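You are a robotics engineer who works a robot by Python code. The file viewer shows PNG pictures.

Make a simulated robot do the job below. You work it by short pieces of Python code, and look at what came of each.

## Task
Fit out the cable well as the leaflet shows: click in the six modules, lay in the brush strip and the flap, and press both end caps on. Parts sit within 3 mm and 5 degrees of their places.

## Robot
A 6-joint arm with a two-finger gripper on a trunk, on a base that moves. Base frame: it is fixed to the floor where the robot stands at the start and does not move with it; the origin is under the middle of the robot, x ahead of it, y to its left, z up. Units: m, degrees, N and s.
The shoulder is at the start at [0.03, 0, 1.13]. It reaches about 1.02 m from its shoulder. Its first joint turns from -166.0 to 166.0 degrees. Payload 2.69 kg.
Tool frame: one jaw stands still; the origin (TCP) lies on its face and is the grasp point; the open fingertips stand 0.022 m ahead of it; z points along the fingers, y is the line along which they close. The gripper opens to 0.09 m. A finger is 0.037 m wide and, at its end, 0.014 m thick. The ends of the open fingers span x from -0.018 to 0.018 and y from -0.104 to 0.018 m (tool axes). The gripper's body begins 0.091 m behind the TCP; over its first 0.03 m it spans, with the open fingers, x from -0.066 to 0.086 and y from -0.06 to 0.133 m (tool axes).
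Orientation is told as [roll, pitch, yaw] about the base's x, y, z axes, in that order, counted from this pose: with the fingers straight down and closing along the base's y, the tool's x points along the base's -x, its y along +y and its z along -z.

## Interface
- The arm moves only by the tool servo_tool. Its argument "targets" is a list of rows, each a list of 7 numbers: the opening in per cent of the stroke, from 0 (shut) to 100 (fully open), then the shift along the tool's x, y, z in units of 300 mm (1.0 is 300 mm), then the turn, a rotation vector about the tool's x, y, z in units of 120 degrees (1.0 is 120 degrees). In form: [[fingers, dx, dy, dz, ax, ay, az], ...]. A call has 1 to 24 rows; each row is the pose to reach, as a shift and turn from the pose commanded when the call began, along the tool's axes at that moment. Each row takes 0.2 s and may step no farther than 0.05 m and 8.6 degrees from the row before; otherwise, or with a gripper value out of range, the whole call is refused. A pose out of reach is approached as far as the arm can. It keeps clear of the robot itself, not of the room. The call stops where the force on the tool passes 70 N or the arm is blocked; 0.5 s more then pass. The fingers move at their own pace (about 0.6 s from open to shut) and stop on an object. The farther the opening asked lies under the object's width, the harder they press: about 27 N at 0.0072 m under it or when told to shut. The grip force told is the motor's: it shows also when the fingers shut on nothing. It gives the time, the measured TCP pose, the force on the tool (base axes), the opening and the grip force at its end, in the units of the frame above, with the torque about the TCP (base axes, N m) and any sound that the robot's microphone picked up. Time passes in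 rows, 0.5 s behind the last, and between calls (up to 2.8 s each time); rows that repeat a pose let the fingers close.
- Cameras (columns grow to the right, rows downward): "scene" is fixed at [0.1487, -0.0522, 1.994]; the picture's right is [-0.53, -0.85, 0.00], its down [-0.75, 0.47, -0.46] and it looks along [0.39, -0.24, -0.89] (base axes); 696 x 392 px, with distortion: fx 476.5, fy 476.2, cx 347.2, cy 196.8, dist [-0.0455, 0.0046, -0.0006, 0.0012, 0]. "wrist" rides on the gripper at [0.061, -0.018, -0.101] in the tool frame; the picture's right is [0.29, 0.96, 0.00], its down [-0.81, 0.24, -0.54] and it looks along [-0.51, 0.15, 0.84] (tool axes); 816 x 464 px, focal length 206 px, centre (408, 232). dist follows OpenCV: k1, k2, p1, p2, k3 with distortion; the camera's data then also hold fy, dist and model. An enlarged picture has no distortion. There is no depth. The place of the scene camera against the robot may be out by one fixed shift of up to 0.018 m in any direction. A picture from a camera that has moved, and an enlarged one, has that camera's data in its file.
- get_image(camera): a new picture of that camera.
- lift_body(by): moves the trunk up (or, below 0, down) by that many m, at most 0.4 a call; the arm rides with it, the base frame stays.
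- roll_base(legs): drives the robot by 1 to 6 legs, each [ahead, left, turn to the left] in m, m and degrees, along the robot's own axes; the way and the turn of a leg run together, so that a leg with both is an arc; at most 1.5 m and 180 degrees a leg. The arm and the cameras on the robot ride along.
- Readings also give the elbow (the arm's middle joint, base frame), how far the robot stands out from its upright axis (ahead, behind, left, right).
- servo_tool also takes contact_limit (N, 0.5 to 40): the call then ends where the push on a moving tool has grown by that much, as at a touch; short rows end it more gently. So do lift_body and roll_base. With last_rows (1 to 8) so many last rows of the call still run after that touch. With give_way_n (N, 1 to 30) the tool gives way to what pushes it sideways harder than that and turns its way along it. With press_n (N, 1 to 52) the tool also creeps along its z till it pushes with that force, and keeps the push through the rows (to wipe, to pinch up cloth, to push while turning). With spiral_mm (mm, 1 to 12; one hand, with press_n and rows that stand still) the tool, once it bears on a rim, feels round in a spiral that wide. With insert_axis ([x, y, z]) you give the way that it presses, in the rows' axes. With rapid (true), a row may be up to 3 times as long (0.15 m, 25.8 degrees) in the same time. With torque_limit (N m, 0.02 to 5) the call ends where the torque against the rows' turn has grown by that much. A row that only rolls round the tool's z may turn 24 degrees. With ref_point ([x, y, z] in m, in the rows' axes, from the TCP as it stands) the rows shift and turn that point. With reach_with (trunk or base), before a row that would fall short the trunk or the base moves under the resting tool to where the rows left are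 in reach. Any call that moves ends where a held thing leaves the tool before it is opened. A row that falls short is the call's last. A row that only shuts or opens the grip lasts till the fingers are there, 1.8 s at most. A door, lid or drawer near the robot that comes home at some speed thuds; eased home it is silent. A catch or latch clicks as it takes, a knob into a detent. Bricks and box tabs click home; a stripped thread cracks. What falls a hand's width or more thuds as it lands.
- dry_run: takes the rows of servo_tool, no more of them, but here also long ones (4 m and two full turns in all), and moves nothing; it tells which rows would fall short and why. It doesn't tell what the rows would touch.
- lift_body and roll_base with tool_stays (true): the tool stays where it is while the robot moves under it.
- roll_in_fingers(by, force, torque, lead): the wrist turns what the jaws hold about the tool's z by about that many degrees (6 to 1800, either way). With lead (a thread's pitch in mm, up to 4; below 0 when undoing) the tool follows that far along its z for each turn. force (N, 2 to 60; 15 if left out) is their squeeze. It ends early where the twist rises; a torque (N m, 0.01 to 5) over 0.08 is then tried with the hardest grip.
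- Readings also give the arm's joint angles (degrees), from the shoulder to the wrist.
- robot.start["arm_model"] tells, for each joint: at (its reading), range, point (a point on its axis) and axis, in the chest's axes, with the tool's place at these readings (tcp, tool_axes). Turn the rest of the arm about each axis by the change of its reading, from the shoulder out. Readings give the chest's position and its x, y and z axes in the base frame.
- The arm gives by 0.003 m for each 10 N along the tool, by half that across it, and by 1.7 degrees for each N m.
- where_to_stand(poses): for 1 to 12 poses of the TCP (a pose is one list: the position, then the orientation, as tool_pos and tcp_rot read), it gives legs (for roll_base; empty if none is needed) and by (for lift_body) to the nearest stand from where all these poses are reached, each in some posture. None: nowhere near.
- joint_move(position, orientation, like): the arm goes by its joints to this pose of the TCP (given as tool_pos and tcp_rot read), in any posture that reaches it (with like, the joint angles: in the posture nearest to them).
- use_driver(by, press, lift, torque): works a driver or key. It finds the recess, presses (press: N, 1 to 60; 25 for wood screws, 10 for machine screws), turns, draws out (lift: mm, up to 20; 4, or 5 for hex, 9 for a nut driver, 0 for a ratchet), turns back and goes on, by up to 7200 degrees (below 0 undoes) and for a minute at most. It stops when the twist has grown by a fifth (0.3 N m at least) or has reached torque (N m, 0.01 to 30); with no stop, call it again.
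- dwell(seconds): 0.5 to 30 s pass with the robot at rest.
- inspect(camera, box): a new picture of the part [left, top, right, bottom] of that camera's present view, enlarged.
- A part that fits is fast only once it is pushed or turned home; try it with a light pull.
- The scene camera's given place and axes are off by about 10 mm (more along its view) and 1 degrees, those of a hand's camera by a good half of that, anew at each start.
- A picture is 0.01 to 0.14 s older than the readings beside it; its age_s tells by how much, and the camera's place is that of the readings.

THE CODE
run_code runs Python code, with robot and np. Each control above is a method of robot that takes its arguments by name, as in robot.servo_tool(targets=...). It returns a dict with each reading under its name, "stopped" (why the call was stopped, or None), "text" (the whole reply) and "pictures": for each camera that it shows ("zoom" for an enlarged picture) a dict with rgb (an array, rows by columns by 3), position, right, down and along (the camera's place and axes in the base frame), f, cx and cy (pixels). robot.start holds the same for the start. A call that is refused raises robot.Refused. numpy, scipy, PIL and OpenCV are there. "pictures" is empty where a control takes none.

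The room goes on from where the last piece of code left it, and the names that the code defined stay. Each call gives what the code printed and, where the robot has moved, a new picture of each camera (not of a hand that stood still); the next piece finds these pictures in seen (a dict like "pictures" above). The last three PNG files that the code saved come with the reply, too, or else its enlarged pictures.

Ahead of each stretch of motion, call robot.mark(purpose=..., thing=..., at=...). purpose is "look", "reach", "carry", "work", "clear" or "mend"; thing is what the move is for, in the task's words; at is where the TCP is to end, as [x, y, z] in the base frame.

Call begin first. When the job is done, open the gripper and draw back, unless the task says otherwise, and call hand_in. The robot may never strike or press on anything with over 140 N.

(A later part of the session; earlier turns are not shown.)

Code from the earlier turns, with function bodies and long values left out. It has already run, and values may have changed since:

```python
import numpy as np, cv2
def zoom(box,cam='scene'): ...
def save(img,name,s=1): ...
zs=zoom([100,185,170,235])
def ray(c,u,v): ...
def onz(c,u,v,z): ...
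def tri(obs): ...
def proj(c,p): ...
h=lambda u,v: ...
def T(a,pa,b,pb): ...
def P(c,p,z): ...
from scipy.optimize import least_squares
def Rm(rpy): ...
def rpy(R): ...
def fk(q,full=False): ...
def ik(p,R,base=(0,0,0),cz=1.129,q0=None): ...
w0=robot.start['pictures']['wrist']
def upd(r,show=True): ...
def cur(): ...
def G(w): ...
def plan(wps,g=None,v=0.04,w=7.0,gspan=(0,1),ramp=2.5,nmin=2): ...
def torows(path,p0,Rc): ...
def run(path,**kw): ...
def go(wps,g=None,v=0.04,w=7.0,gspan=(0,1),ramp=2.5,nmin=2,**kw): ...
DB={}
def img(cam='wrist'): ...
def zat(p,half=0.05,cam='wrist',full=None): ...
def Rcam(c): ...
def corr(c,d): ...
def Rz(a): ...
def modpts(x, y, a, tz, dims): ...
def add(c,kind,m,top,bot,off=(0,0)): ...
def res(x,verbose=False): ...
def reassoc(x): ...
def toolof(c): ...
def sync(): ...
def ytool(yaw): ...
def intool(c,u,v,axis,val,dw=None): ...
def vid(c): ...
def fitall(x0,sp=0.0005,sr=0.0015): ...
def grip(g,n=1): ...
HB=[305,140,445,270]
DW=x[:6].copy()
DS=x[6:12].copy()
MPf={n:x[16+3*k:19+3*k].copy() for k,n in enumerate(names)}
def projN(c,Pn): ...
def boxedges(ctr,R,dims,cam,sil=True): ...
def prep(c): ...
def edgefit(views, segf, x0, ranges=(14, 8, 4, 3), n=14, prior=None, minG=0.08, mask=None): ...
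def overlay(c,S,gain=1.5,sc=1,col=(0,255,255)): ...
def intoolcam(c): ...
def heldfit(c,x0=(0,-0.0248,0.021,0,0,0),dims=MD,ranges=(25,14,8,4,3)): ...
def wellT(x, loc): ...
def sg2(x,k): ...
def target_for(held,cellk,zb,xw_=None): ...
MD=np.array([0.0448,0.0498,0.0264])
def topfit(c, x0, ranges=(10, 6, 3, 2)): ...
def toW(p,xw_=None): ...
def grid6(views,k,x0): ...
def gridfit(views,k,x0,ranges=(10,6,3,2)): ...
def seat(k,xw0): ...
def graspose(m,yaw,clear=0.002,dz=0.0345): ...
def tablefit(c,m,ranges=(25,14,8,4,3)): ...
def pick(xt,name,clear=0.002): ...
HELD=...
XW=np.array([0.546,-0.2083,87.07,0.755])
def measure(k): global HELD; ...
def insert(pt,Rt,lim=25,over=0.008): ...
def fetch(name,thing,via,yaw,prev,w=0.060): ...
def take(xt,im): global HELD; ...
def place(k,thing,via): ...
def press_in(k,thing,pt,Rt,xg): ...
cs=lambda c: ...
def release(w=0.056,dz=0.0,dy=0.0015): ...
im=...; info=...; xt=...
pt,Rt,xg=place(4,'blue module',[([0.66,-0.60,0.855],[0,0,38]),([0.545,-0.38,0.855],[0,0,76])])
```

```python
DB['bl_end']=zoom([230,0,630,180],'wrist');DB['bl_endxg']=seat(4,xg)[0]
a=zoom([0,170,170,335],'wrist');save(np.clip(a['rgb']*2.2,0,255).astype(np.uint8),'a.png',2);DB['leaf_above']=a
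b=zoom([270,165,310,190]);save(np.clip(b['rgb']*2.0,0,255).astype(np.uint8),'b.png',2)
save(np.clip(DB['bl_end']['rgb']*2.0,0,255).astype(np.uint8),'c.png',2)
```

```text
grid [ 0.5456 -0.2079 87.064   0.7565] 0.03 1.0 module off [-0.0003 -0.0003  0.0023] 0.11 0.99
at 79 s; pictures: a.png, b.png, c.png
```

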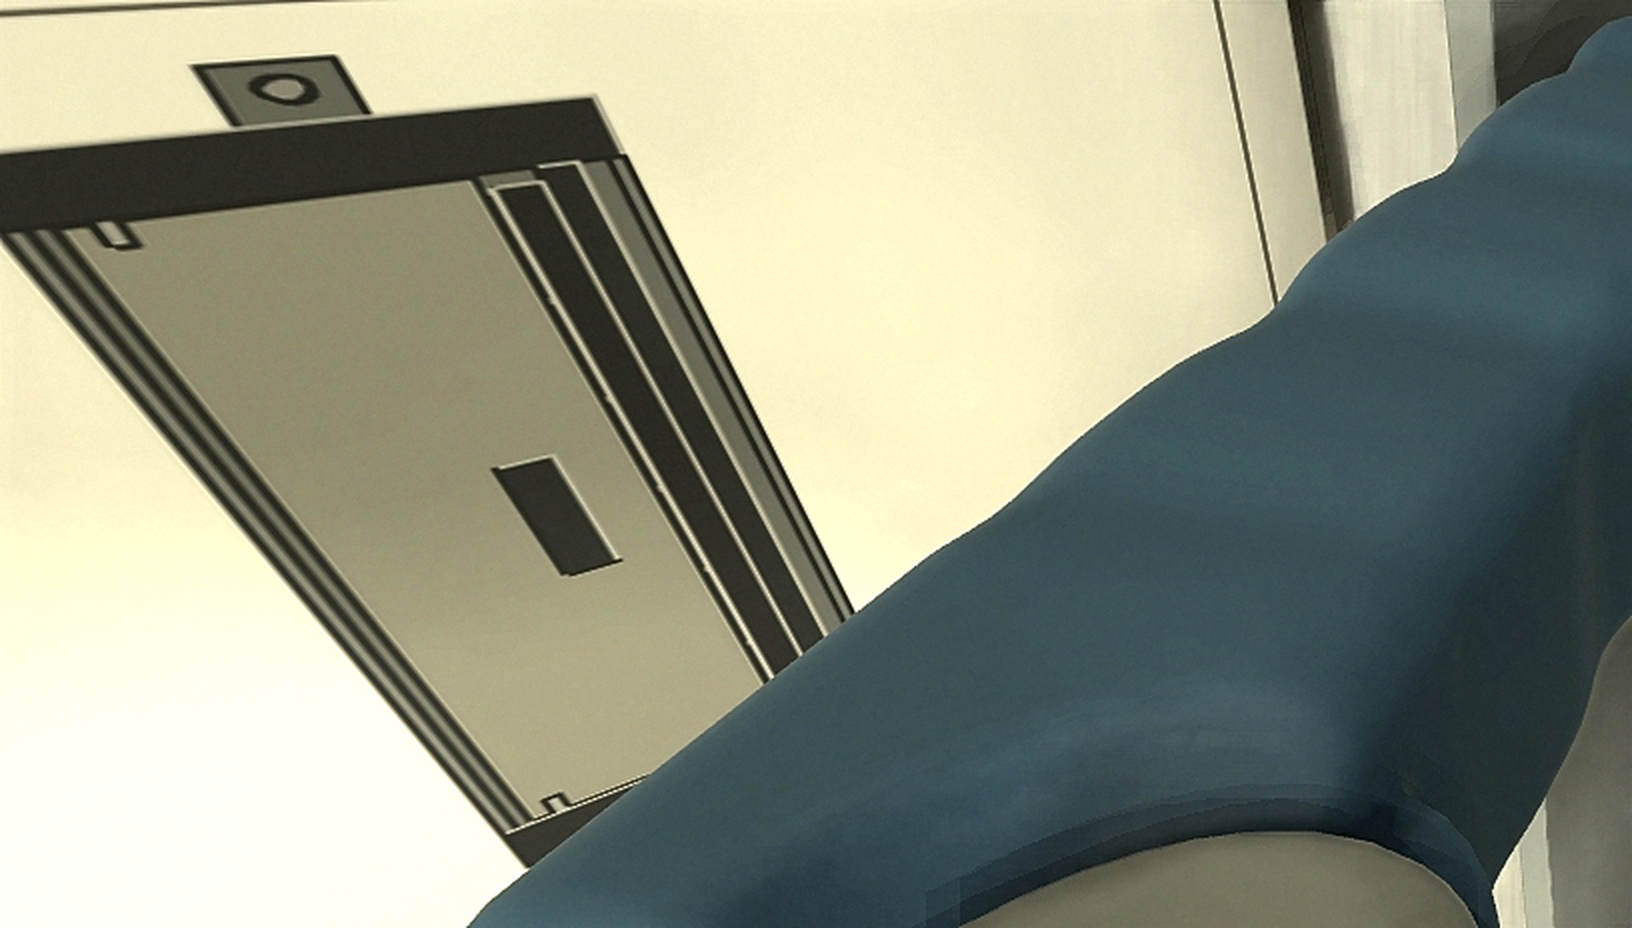

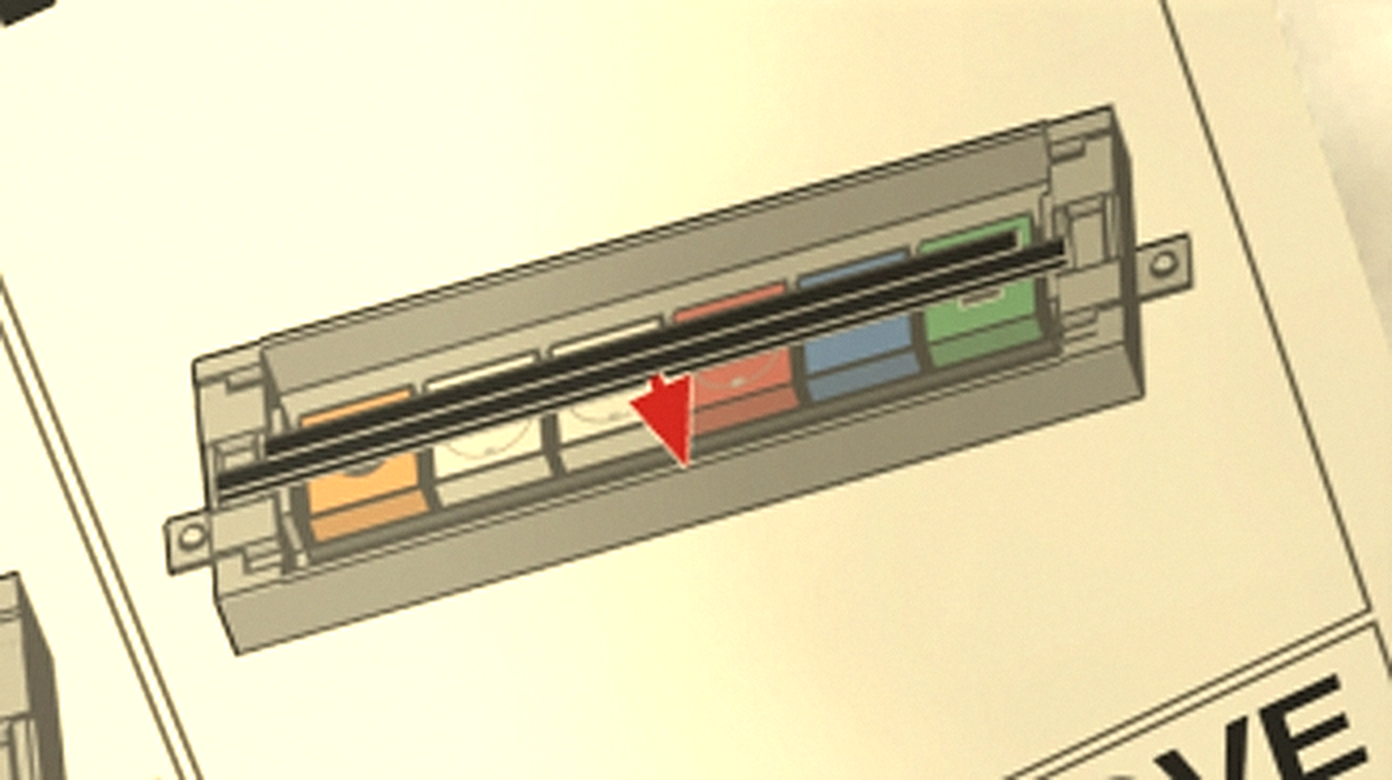

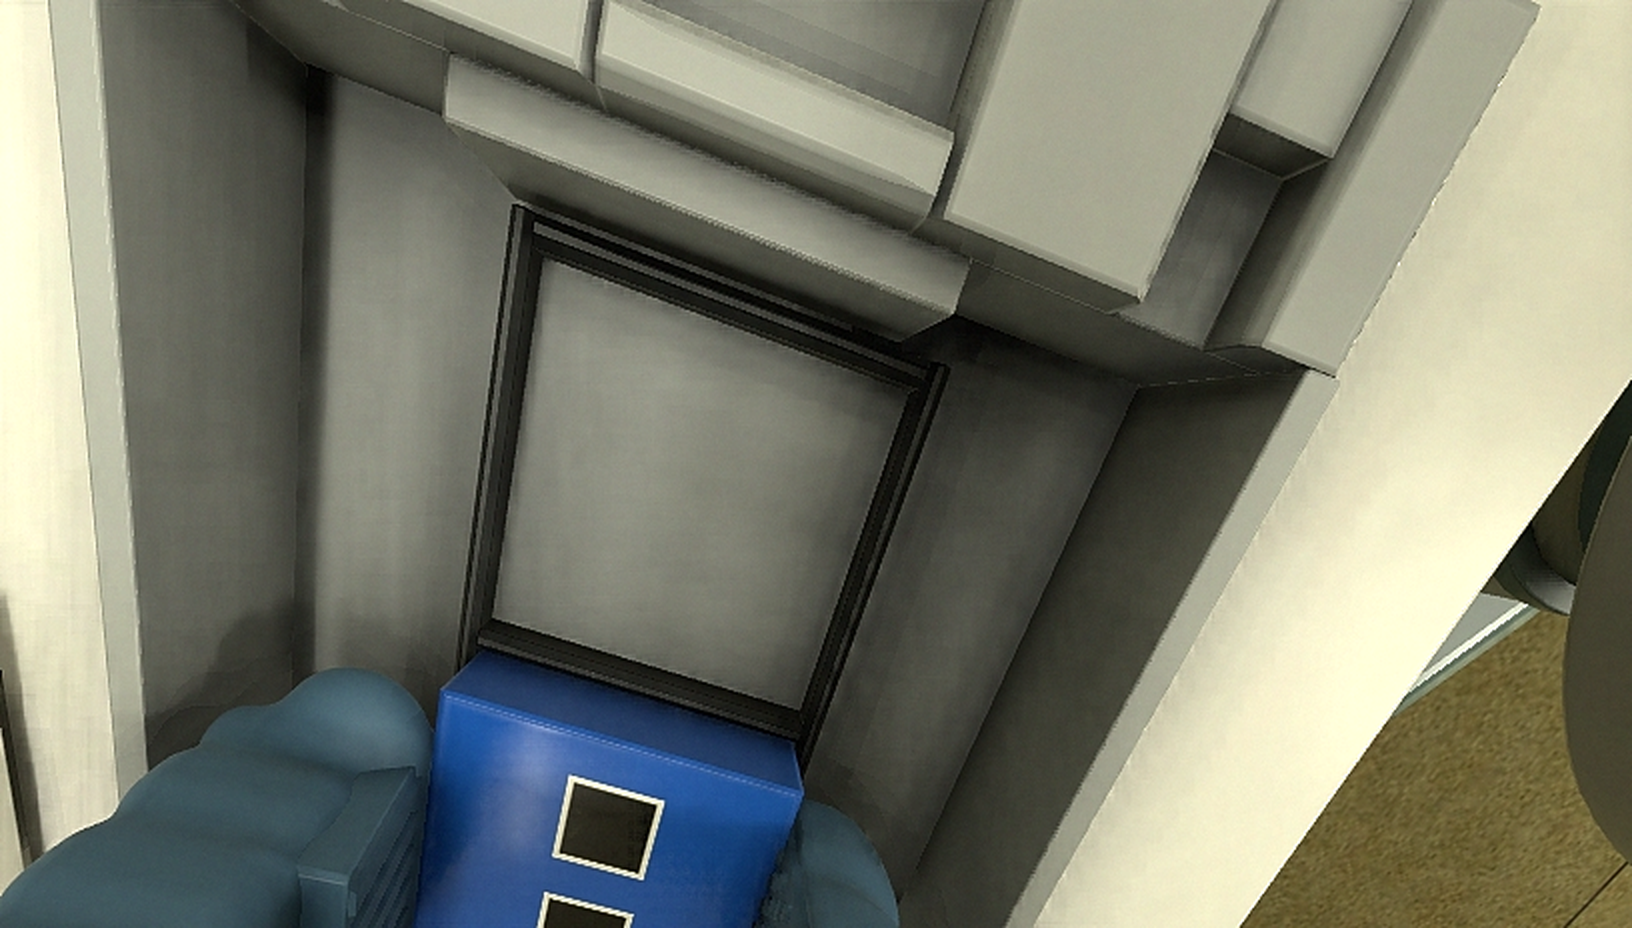

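```python
def rayW(c,p,xw_=None,dw=None,half=True):
    cc=corr(c,DW if dw is None else dw);o,d=ray(cc,*(h(*p) if half else p));o2=toW(o,xw_);return o2,toW(o+d,xw_)-o2
def hitW(c,p,axis,val,xw_=None,dw=None,half=True):
    o,d=rayW(c,p,xw_,dw,half);return o+d*(val-o[axis])/d[axis]
c=DB['bl_end'];xb=DB['bl_endxg']
f1,f2=hitW(c,(306,65),2,0,xb),hitW(c,(1137,390),2,0,xb);print('floor corners',f1,f2)
uw=(f1[0]+f2[0])/2
for n,p in [('blockA front top',(1140,298)),('notch floor back',(1117,312)),('notch floor front',(1205,348)),('blockB chamf low',(1258,346)),('blockB top',(1275,348)),('wall top in',(1305,370)),('wall top out',(1337,376)),('blockA back top',(945,215)),('ledge',(968,260)),('ledge',(450,55)),('blockC',(578,72)),('pin notch floor',(345,8))]:
    print(n,hitW(c,p,0,uw,xb))
wt=hitW(c,(1140,298),0,uw,xb)[2]
for n,p in [('stop',(1333,157)),('stop',(1228,113)),('outer',(1538,4)),('sock',(950,132))]:print(n,hitW(c,p,2,wt,xb))
wf=hitW(c,(1205,348),0,uw,xb)[2]
for n,p in [('stop foot',(1283,179)),('stop foot',(1212,150))]:print(n,hitW(c,p,2,wf,xb))
c=DB['red_end']
print('red_end')
for n,p in [('blockA front in',(1172,691)),('blockA front out',(1425,430)),('blockB in',(1300,696)),('blockB out',(1568,440)),('wall out',(1378,702)),('stop',(1395,557)),('blockA back out',(1213,425)),('blockA back in',(988,682)),('C front out',(838,400)),('C front in',(662,663)),('C back out',(600,392)),('C back in',(457,662)),('D front out',(487,382)),('D front in',(352,652)),('D back out',(372,378)),('pin stop',(492,512)),('sock',(1157,468)),('sock',(835,455)),('sock',(700,625)),('sock',(995,638))]:
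    print(n,hitW(c,p,2,wt))
print('strip')
def triW(obs):
    p,e=tri([(corr(c,d),*h(*q)) for c,d,q in obs]);return toW(p),e
B=DB['blue_strip'];C=DB['c_strip']
for n,pb in [('R bottom back',(326,463)),('R bottom front',(387,446))]: print(n,hitW(B,pb,2,-0.0033))
for n,pc in [('R bottom back',(467,444)),('R bottom front',(512,444))]: print(n,hitW(C,pc,2,-0.0033))
for n,pb,pc in [('R bot back',(326,463),(467,444)),('R bot front',(387,446),(512,444)),('R top back',(364,549),(458,494)),('R top front',(428,533),(503,494)),('brush top front',(563,525),(565,521)),('brush top back',(490,544),(512,521)),('brush bot front',(553,500),(566,505))]:
    print(n,triW([(B,DW,pb),(C,DW,pc)]))
for n,pb,ps in [('L top back',(1272,912),(615,439)),('L top front',(1328,902),(632,477))]: print(n,triW([(B,DW,pb),(zs,DS,ps)]))
print('wall',hitW(B,(0,425),2,-.0033),hitW(B,(1310,926),2,-.0033))
```

```text
floor corners [-0.1552  0.0552  0.    ] [-0.1549 -0.0555  0.    ]
blockA front top [-0.155  -0.0362  0.0415]
notch floor back [-0.155  -0.0373  0.0338]
notch floor front [-0.155  -0.0475  0.0336]
blockB chamf low [-0.155  -0.0488  0.0415]
blockB top [-0.155  -0.0497  0.043 ]
wall top in [-0.155  -0.0551  0.0399]
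wall top out [-0.155  -0.0571  0.0421]
blockA back top [-0.155  -0.0165  0.0427]
ledge [-0.155  -0.0217  0.0311]
ledge [-0.155   0.0298  0.0305]
blockC [-0.155   0.0163  0.0411]
pin notch floor [-0.155   0.0385  0.0322]
stop [-0.1683 -0.047   0.0415]
stop [-0.1681 -0.0367  0.0415]
outer [-0.1807 -0.0568  0.0415]
sock [-0.1604 -0.0148  0.0415]
stop foot [-0.1684 -0.0471  0.0336]
stop foot [-0.1683 -0.0395  0.0336]
red_end
blockA front in [-0.156  -0.0341  0.0415]
blockA front out [-0.1816 -0.0333  0.0415]
blockB in [-0.1561 -0.0474  0.0415]
blockB out [-0.1815 -0.0466  0.0415]
wall out [-0.1558 -0.0559  0.0415]
stop [-0.1705 -0.0423  0.0415]
blockA back out [-0.1811 -0.0146  0.0415]
blockA back in [-0.1561 -0.0151  0.0415]
C front out [-0.1815  0.019   0.0415]
C front in [-0.1565  0.0183  0.0415]
C back out [-0.1811  0.0396  0.0415]
C back in [-0.1557  0.0383  0.0415]
D front out [-0.1814  0.0495  0.0415]
D front in [-0.1562  0.049   0.0415]
D back out [-0.1813  0.0593  0.0415]
pin stop [-0.1705  0.043   0.0415]
sock [-0.1773 -0.0131  0.0415]
sock [-0.177   0.016   0.0415]
sock [-0.1607  0.0173  0.0415]
sock [-0.1607 -0.012   0.0415]
strip
R bottom back [ 0.0716  0.3875 -0.0033]
R bottom front [ 0.0717  0.3782 -0.0033]
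R bottom back [ 0.0648  0.3878 -0.0033]
R bottom front [ 0.0645  0.378  -0.0033]
R bot back (array([ 0.0721,  0.3884, -0.0045]), [0.0013, 0.0013])
R bot front (array([ 0.07  ,  0.3783, -0.004 ]), [0.0012, 0.0012])
R top back (array([0.0682, 0.3875, 0.0055]), [0.0011, 0.0011])
R top front (array([0.0671, 0.3777, 0.0058]), [0.0012, 0.0012])
brush top front (array([0.085 , 0.3661, 0.0046]), [0.0011, 0.0011])
brush top back (array([0.0887, 0.3781, 0.0037]), [0.0012, 0.0012])
brush bot front (array([0.0876, 0.3667, 0.0013]), [0.0014, 0.0014])
L top back (array([0.4088, 0.3932, 0.0074]), [0.0018, 0.0018])
L top front (array([0.4082, 0.3838, 0.0076]), [0.002, 0.002])
wall [ 0.0183  0.4081 -0.0033] [ 0.4998  0.4093 -0.0033]
at 79 s; pictures: none, as the robot has not moved
```

```python
ims=[w0['rgb'],DB['c_full']['rgb'],DB['e_full']['rgb']]
out=[cv2.resize(np.clip(i[130:430,0:360]*2.0,0,255).astype(np.uint8),None,fx=3,fy=3,interpolation=cv2.INTER_CUBIC) for i in ims]
save(out[0],'a.png');save(out[1],'b.png');save(out[2],'c.png')
```

```text
at 79 s; pictures: a.png, b.png, c.png
```

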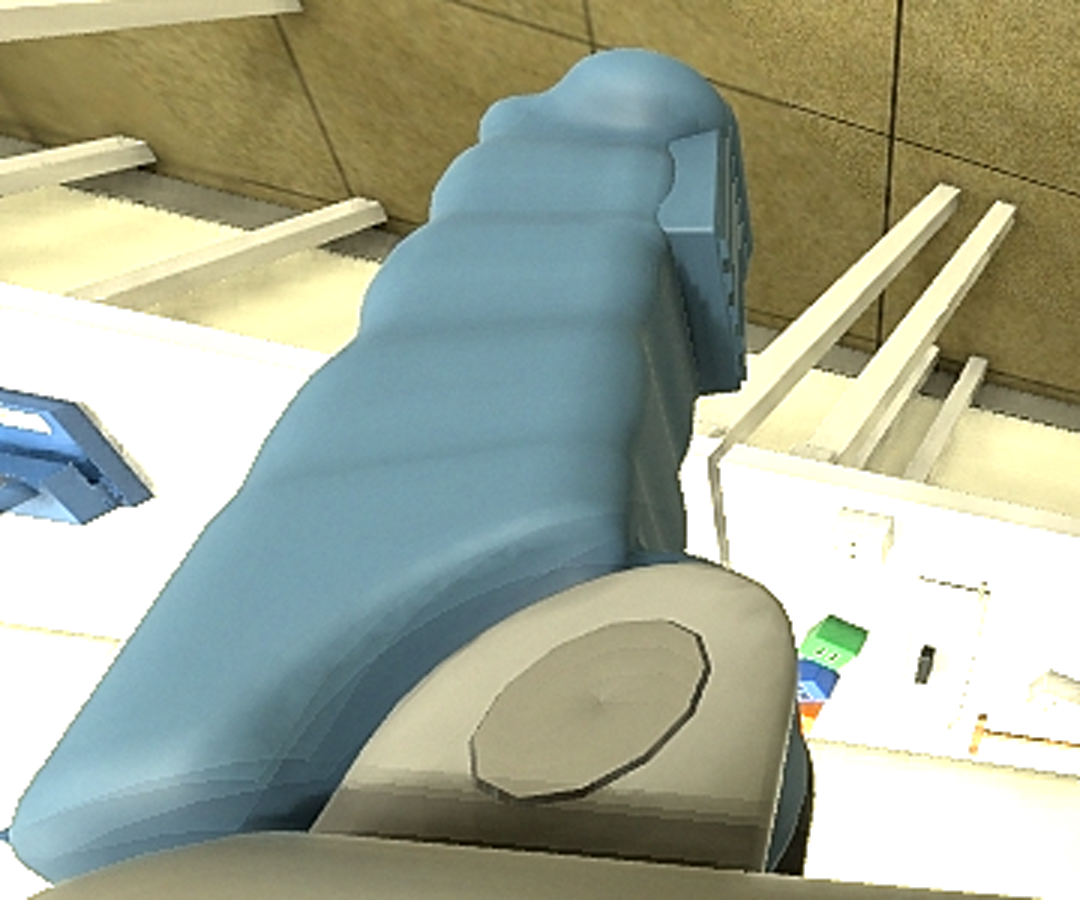

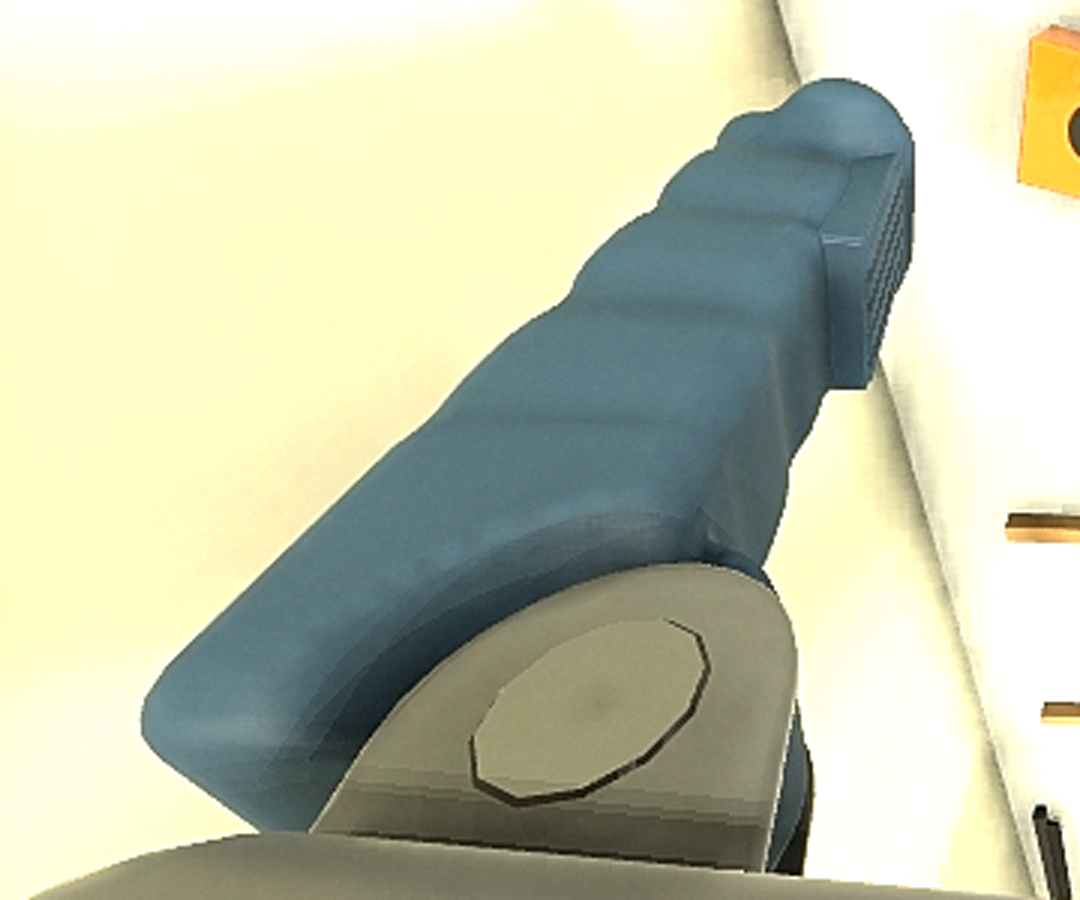

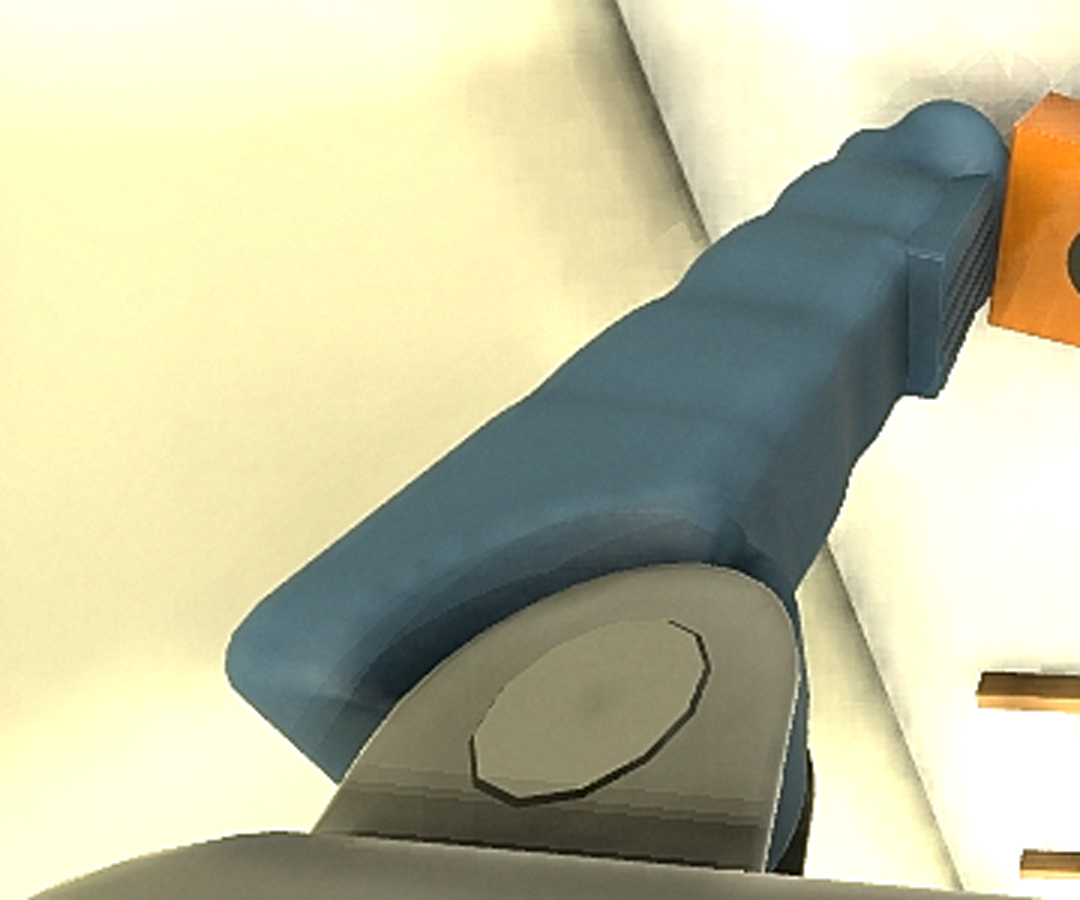

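```python
ct=intoolcam(w0)
f3=lambda p:((p[0]+.5)/3-.5,(p[1]+.5)/3-.5+130)
FE={'P1':[(718,131),(896,154),(992,176)],'P2':[(713,231),(862,243),(941,257)],'P3':[(741,388),(866,386),(936,397)],'P4':[(665,231),(823,238),(909,252)]}
def rotx(p,y0,z0,a):
    d=np.array(p)-[0,y0,z0];c_,s_=np.cos(a),np.sin(a);return np.array([p[0],y0+c_*d[1]-s_*d[2],z0+s_*d[1]+c_*d[2]])
def f(x):
    y0,z0,ab,ac,xc=x[:5];out=[]
    for i,(k,v) in enumerate(FE.items()):
        p=x[5+3*i:8+3*i]
        for a,q in zip((0,ab,ac),v): out+=list((proj(ct,rotx(p,y0,z0,a))-f3(q))/0.6)
    out+=list((proj(ct,[xc,y0,z0])-f3((598,703)))/1.5)
    out+=[(x[8]+x[11])/0.0007,(x[5]-x[8])/0.0003,(x[9]-x[12])/0.0003,(x[10]-x[13])/0.0003]
    return out
s=least_squares(f,[-.028,-.08,-.2,-.35,.02, .015,-.09,0, .015,-.075,-.02, -.015,-.075,-.02, .015,-.08,-.02]);xf=s.x
print(s.cost,xf[:5],np.degrees(xf[2:4]));print(xf[5:].reshape(-1,3))
y0,z0=xf[:2]
def hitT(p,xx):
    o,d=ray(ct,*p);return o+d*(xx-o[0])/d[0]
for nm,a,pts_ in [('a',0,[(738,130),(700,72),(640,47),(570,72),(495,102),(432,205),(362,310),(240,490),(8,840)]),('b',xf[2],[(914,145),(885,95),(835,78),(780,103),(730,122),(660,200),(575,285),(440,408),(142,720)]),('c',xf[3],[(1006,160),(985,115),(945,99),(900,120),(850,135),(778,200),(685,275),(535,392),(226,660)])]:
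    for xx_ in (0.018,0.013): print(nm,xx_,[tuple(hitT(f3(p),xx_)[1:].round(4).tolist()) for p in pts_])
```

```text
1.5836624850712262 [-0.0465 -0.0826 -0.2821 -0.4636  0.0112] [-16.1656 -26.5609]
[[ 0.0128 -0.0877 -0.0071]
 [ 0.0128 -0.0717 -0.033 ]
 [-0.0128 -0.0716 -0.0329]
 [ 0.0121 -0.0762 -0.0344]]
a 0.018 [(-0.0793, -0.0151), (-0.0952, 0.0015), (-0.1064, 0.005), (-0.1039, -0.0107), (-0.1012, -0.0244), (-0.0867, -0.0469), (-0.0777, -0.0615), (-0.0682, -0.0769), (-0.0586, -0.0923)]
a 0.013 [(-0.0861, -0.0051), (-0.1037, 0.0134), (-0.1162, 0.0174), (-0.1135, -0.0002), (-0.1104, -0.0154), (-0.0943, -0.0405), (-0.0842, -0.0568), (-0.0737, -0.074), (-0.063, -0.0912)]
b 0.018 [(-0.0598, -0.0046), (-0.0723, 0.0135), (-0.0817, 0.0151), (-0.0812, -0.0022), (-0.0815, -0.0133), (-0.074, -0.037), (-0.0693, -0.0536), (-0.0655, -0.0689), (-0.0594, -0.088)]
b 0.013 [(-0.0643, 0.0067), (-0.0782, 0.0269), (-0.0887, 0.0287), (-0.0881, 0.0093), (-0.0885, -0.0031), (-0.0801, -0.0294), (-0.0748, -0.048), (-0.0707, -0.0651), (-0.0639, -0.0864)]
c 0.018 [(-0.0464, -0.0008), (-0.0558, 0.0175), (-0.0641, 0.0201), (-0.0656, 0.004), (-0.0683, -0.0071), (-0.0651, -0.0309), (-0.0634, -0.0488), (-0.062, -0.066), (-0.0593, -0.0854)]
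c 0.013 [(-0.0494, 0.0109), (-0.0598, 0.0313), (-0.0691, 0.0342), (-0.0708, 0.0162), (-0.0737, 0.0038), (-0.0702, -0.0227), (-0.0683, -0.0427), (-0.0668, -0.0619), (-0.0637, -0.0834)]
at 79 s; pictures: none, as the robot has not moved
```

```python
SIL=[(0,[(738,130),(700,72),(640,47),(600,53),(570,72)]),(xf[2],[(914,145),(885,95),(835,78),(805,85),(780,103)]),(xf[3],[(1006,160),(985,115),(945,99),(920,105),(900,120)])]
def f(x):
    out=[]
    for a,ps in SIL:
        c_=rotx(x[:3],y0,z0,a)
        for p in ps:
            o,d=ray(ct,*f3(p));out.append((np.linalg.norm(np.cross(c_-o,d))-x[3])*1000)
    return out
s=least_squares(f,[0.01,-0.097,0,0.01]);print(s.x,s.cost);tip=s.x
ang=lambda w:np.interp(w,[-0.01,0.0493,0.0659,0.0901],[xf[3]-0.0593/0.091,xf[3],xf[2],0])
for w in (0.09,0.066,0.049,0.04,0.03,0.022,0.012):
    c_=rotx(tip[:3],y0,z0,ang(w));print(w,'centre',c_,'inner',round(c_[1]+tip[3],4),'outer',round(c_[1]-tip[3],4),'zmax',round(c_[2]+tip[3],4),'P1',rotx(xf[5:8],y0,z0,ang(w))[1:],'P2',rotx(xf[8:11],y0,z0,ang(w))[1:],'out', [rotx([0,*p],y0,z0,ang(w)-xf[3])[1:] for p in [(-0.071,0),(-0.068,-0.026),(-0.066,-0.046),(-0.062,-0.085)]])
```

```text
[ 0.0144 -0.0933 -0.0114  0.0095] 0.2840974682121209
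0.09 centre [ 0.0144 -0.0933 -0.0113] inner -0.0837 outer -0.1028 zmax -0.0018 P1 [-0.0876 -0.0071] P2 [-0.0717 -0.033 ] out [array([-0.1053, -0.0196]), array([-0.091 , -0.0415]), array([-0.0803, -0.0585]), array([-0.0593, -0.0916])]
0.066 centre [ 0.0144 -0.0718 -0.0012] inner -0.0622 outer -0.0813 zmax 0.0083 P1 [-0.0652  0.0013] P2 [-0.057  -0.0279] out [array([-0.0856, -0.0058]), array([-0.0779, -0.0308]), array([-0.0723, -0.0501]), array([-0.0613, -0.0878])]
0.049 centre [ 0.0144 -0.0563  0.0021] inner -0.0468 outer -0.0658 zmax 0.0116 P1 [-0.0493  0.0033] P2 [-0.0467 -0.027 ] out [array([-0.0707,  0.0001]), array([-0.0678, -0.0259]), array([-0.0659, -0.0459]), array([-0.062 , -0.0849])]
0.04 centre [ 0.0144 -0.0479  0.0026] inner -0.0384 outer -0.0574 zmax 0.0121 P1 [-0.0408  0.0032] P2 [-0.0412 -0.0272] out [array([-0.0624,  0.0021]), array([-0.0621, -0.0241]), array([-0.0622, -0.0442]), array([-0.0622, -0.0834])]
0.03 centre [ 0.0144 -0.0385  0.0023] inner -0.029 outer -0.048 zmax 0.0118 P1 [-0.0315  0.0021] P2 [-0.0352 -0.0281] out [array([-0.0531,  0.0033]), array([-0.0556, -0.0227]), array([-0.0579, -0.0427]), array([-0.0622, -0.0817])]
0.022 centre [ 0.0144 -0.0311  0.0012] inner -0.0216 outer -0.0406 zmax 0.0107 P1 [-0.0241  0.0004] P2 [-0.0304 -0.0293] out [array([-0.0455,  0.0035]), array([-0.0503, -0.0222]), array([-0.0543, -0.0419]), array([-0.062 , -0.0803])]
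0.012 centre [ 0.0144 -0.022  -0.001 ] inner -0.0125 outer -0.0315 zmax 0.0085 P1 [-0.0151 -0.0026] P2 [-0.0247 -0.0314] out [array([-0.0361,  0.0029]), array([-0.0437, -0.0221]), array([-0.0498, -0.0413]), array([-0.0617, -0.0786])]
at 79 s; pictures: none, as the robot has not moved
```

```python
Z1=zoom([0,310,110,392]);save(np.clip(Z1['rgb']*1.8,0,255).astype(np.uint8),'a.png',2)
Z2=zoom([45,205,135,265]);save(np.clip(Z2['rgb']*1.8,0,255).astype(np.uint8),'b.png',2)
```

```text
at 79 s; pictures: a.png, b.png
```

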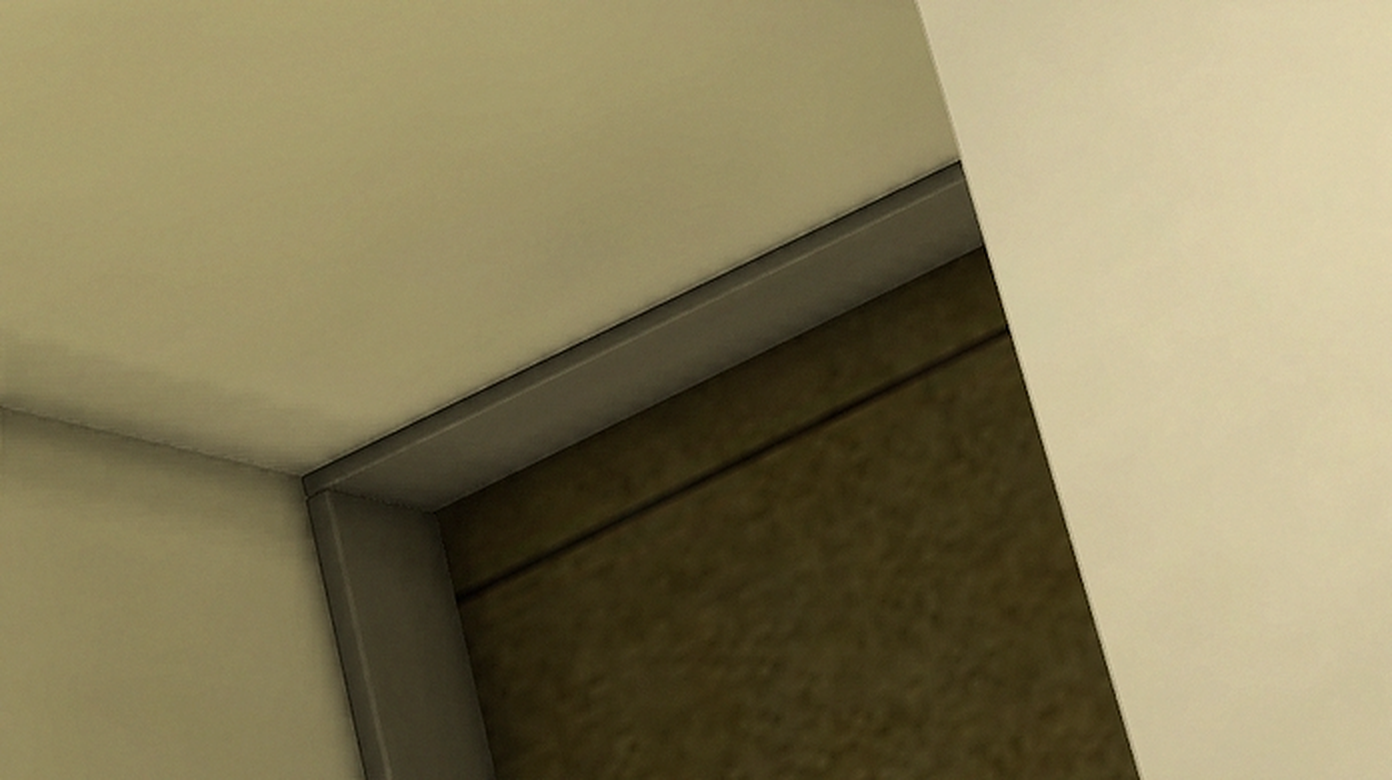

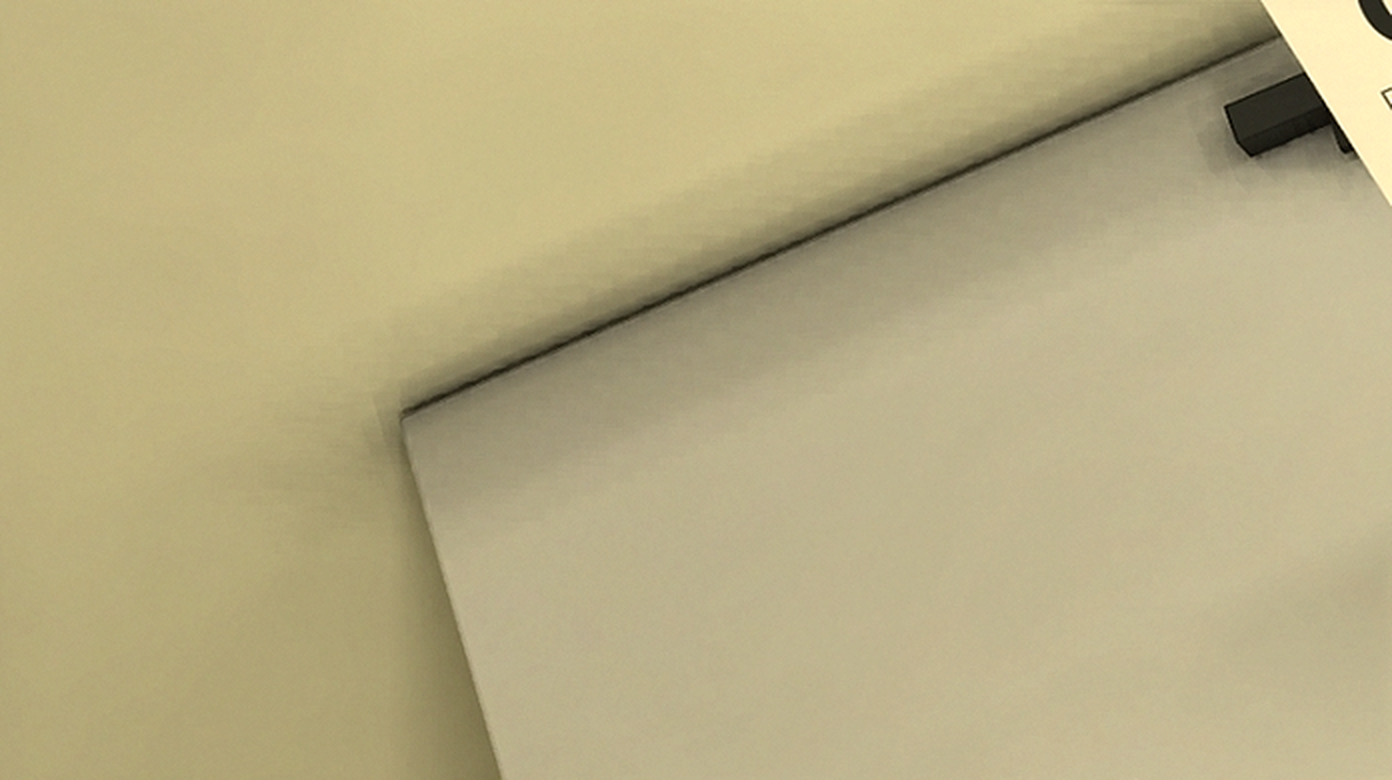

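```python
wf_=-XW[3]
A=hitW(Z1,(437,511),2,wf_,dw=DS);Bp=hitW(Z1,(984,246),2,wf_,dw=DS);print('skirting foot',A,Bp)
o,d=rayW(Z1,(326,489),dw=DS);t=((A-o)[:2]@d[:2])/(d[:2]@d[:2]);top=o+t*d;print('skirting top',top,top[2]-wf_)
print('wall',hitW(Z1,(303,477),2,top[2],dw=DS),hitW(Z1,(959,161),2,top[2],dw=DS), 'skirt top',hitW(Z1,(963,178),2,top[2],dw=DS))
print('table corner',hitW(Z2,(403,414),2,-.0033,dw=DS),hitW(Z2,(1278,40),2,-.0033,dw=DS))
print('strip',hitW(Z2,(1225,107),2,.0067,dw=DS),hitW(Z2,(1239,137),2,.0067,dw=DS))
```

```text
skirting foot [ 1.1106  0.4112 -0.755 ] [ 0.8691  0.4104 -0.755 ]
skirting top [ 1.1114  0.4102 -0.676 ] 0.07896428317816773
wall [ 1.119   0.4198 -0.676 ] [ 0.8402  0.4195 -0.676 ] skirt top [ 0.8406  0.4114 -0.676 ]
table corner [ 0.591   0.4145 -0.0033] [ 0.3958  0.4129 -0.0033]
strip [0.409  0.3956 0.0067] [0.4084 0.3869 0.0067]
at 79 s; pictures: none, as the robot has not moved
```

```python
xt,info,im=fetch('green','green module',[([0.535,-0.37,0.855],[0,0,66]),([0.62,-0.58,0.855],[0,0,-8])],MPf['green'][2]-90,'blue module')
DB['gr_flap']=zoom([430,0,816,330],'wrist')
if info['inl']>0.75: take(xt,im)
```

```text
t 80.4 pos [0.5156, -0.2794, 0.7939] rot [-0.3, 0.5, 87.3] F [-0.6, -0.2, -0.4] T [0.02, -0.01, -0.03] w 0.0558 gf 0.3 stop None {}
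t 85.7 pos [0.6603, -0.6711, 0.8302] rot [0.0, 0.2, -31.3] F [-0.3, -0.6, 0.6] T [-0.02, -0.03, -0.03] w 0.0597 gf 0.0 stop None {}
[  0.6474  -0.6955   0.7647 148.9947] 0.37 1.0 [ 0.6448 -0.6941 58.7776]
t 87.2 pos [0.6583, -0.6706, 0.7857] rot [0.1, 0.0, -30.3] F [0.6, -0.7, 0.1] T [0.03, 0.01, 0.02] w 0.0597 gf 0.1 stop None {}
t 87.8 pos [0.6588, -0.6706, 0.7856] rot [0.1, 0.1, -30.3] F [0.5, 0.4, -0.2] T [0.03, 0.01, 0.01] w 0.0488 gf 24.2 stop None {}
[-0.0009 -0.0234  0.0204  0.1341 -0.8745  0.751 ] 0.23 0.93
at 88 s; pictures: scene, wrist, a.png
```

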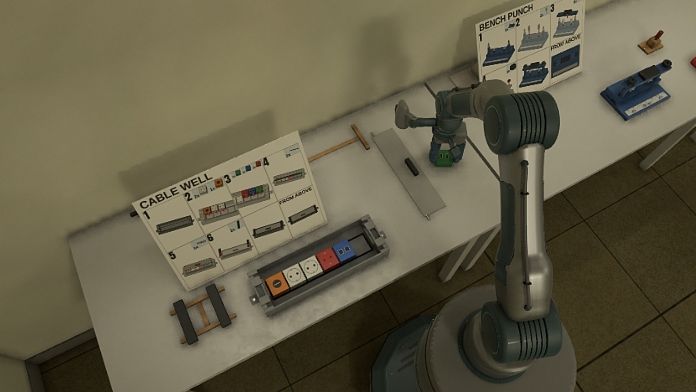

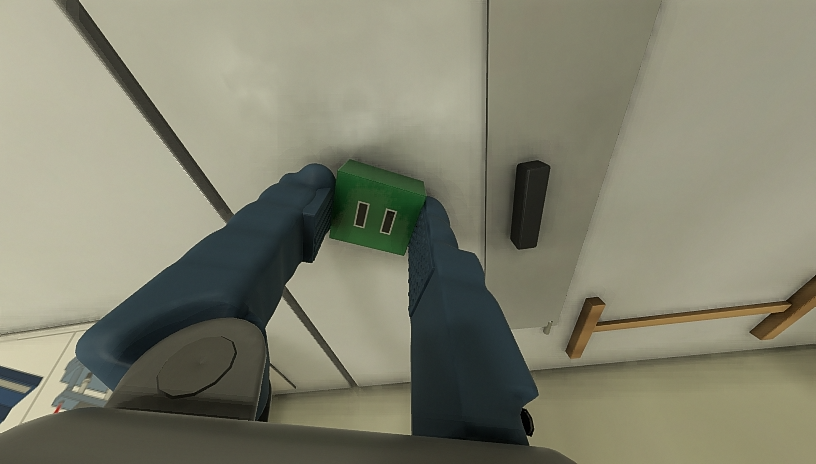

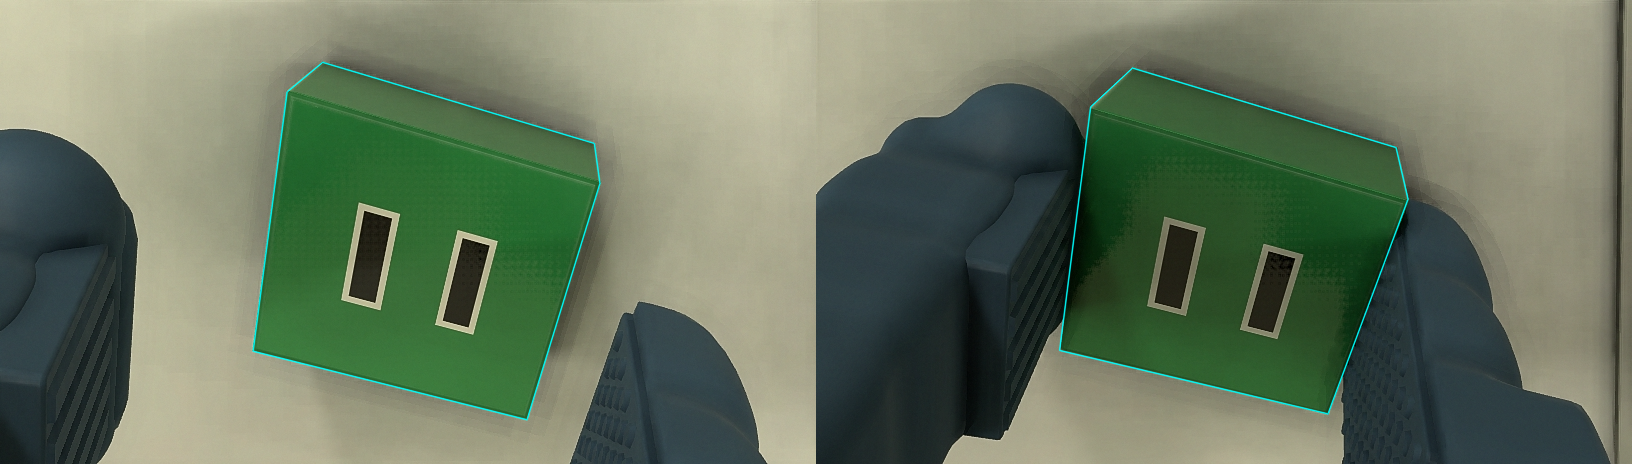

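```python
DB['gr_handle']=zoom([470,140,590,265],'wrist');DB['gr_pin']=zoom([500,290,590,350],'wrist')
SF=zoom([415,125,480,175]);SFp=cur()
pt,Rt=target_for(HELD,5,0.036)
robot.mark(purpose='carry',thing='green module',at=list(pt-[0,0,0.034]))
p,R=cur()
r=go([(p+[0,0,0.04],R),([0.61,-0.58,0.855],[0,0,5]),([0.535,-0.42,0.855],[0,0,68]),(pt+[0,0,0.012],Rt),(pt,Rt)],v=0.04)
sync();DB['g6']=zoom([200,0,616,400],'wrist');DB['g6_end']=zoom([230,20,580,220],'wrist');DB['g6_mod']=zoom([290,220,440,400],'wrist')
HELD,info,im=heldfit(zoom(HB,'wrist'),HELD,dims=MD,ranges=(8,4,3));print('held',HELD,info['med'],info['inl'])
p,R=SFp;S=[(p+R@[xx,0,0.022],p+R@[xx,-0.05,0.022]) for xx in (0.018,)]+[(p+R@[0.018,yy,0.022],p+R@[0.018,yy,-0.05]) for yy in (0,0.018,-0.05,-0.064)]
save(overlay(cs(SF),S,2,2),'a.png');save(np.clip(DB['g6_end']['rgb']*1.7,0,255).astype(np.uint8),'b.png',2)
```

```text
t 93.1 pos [0.5163, -0.3314, 0.8249] rot [0.0, 0.1, 87.6] F [-0.5, -0.7, -0.2] T [0.01, 0.01, 0.02] w 0.0488 gf 24.4 stop None {}
held [-0.0006 -0.0233  0.0201 -0.2381 -0.1149  0.7187] 0.09 0.96
at 93 s; pictures: scene, wrist, a.png, b.png
```

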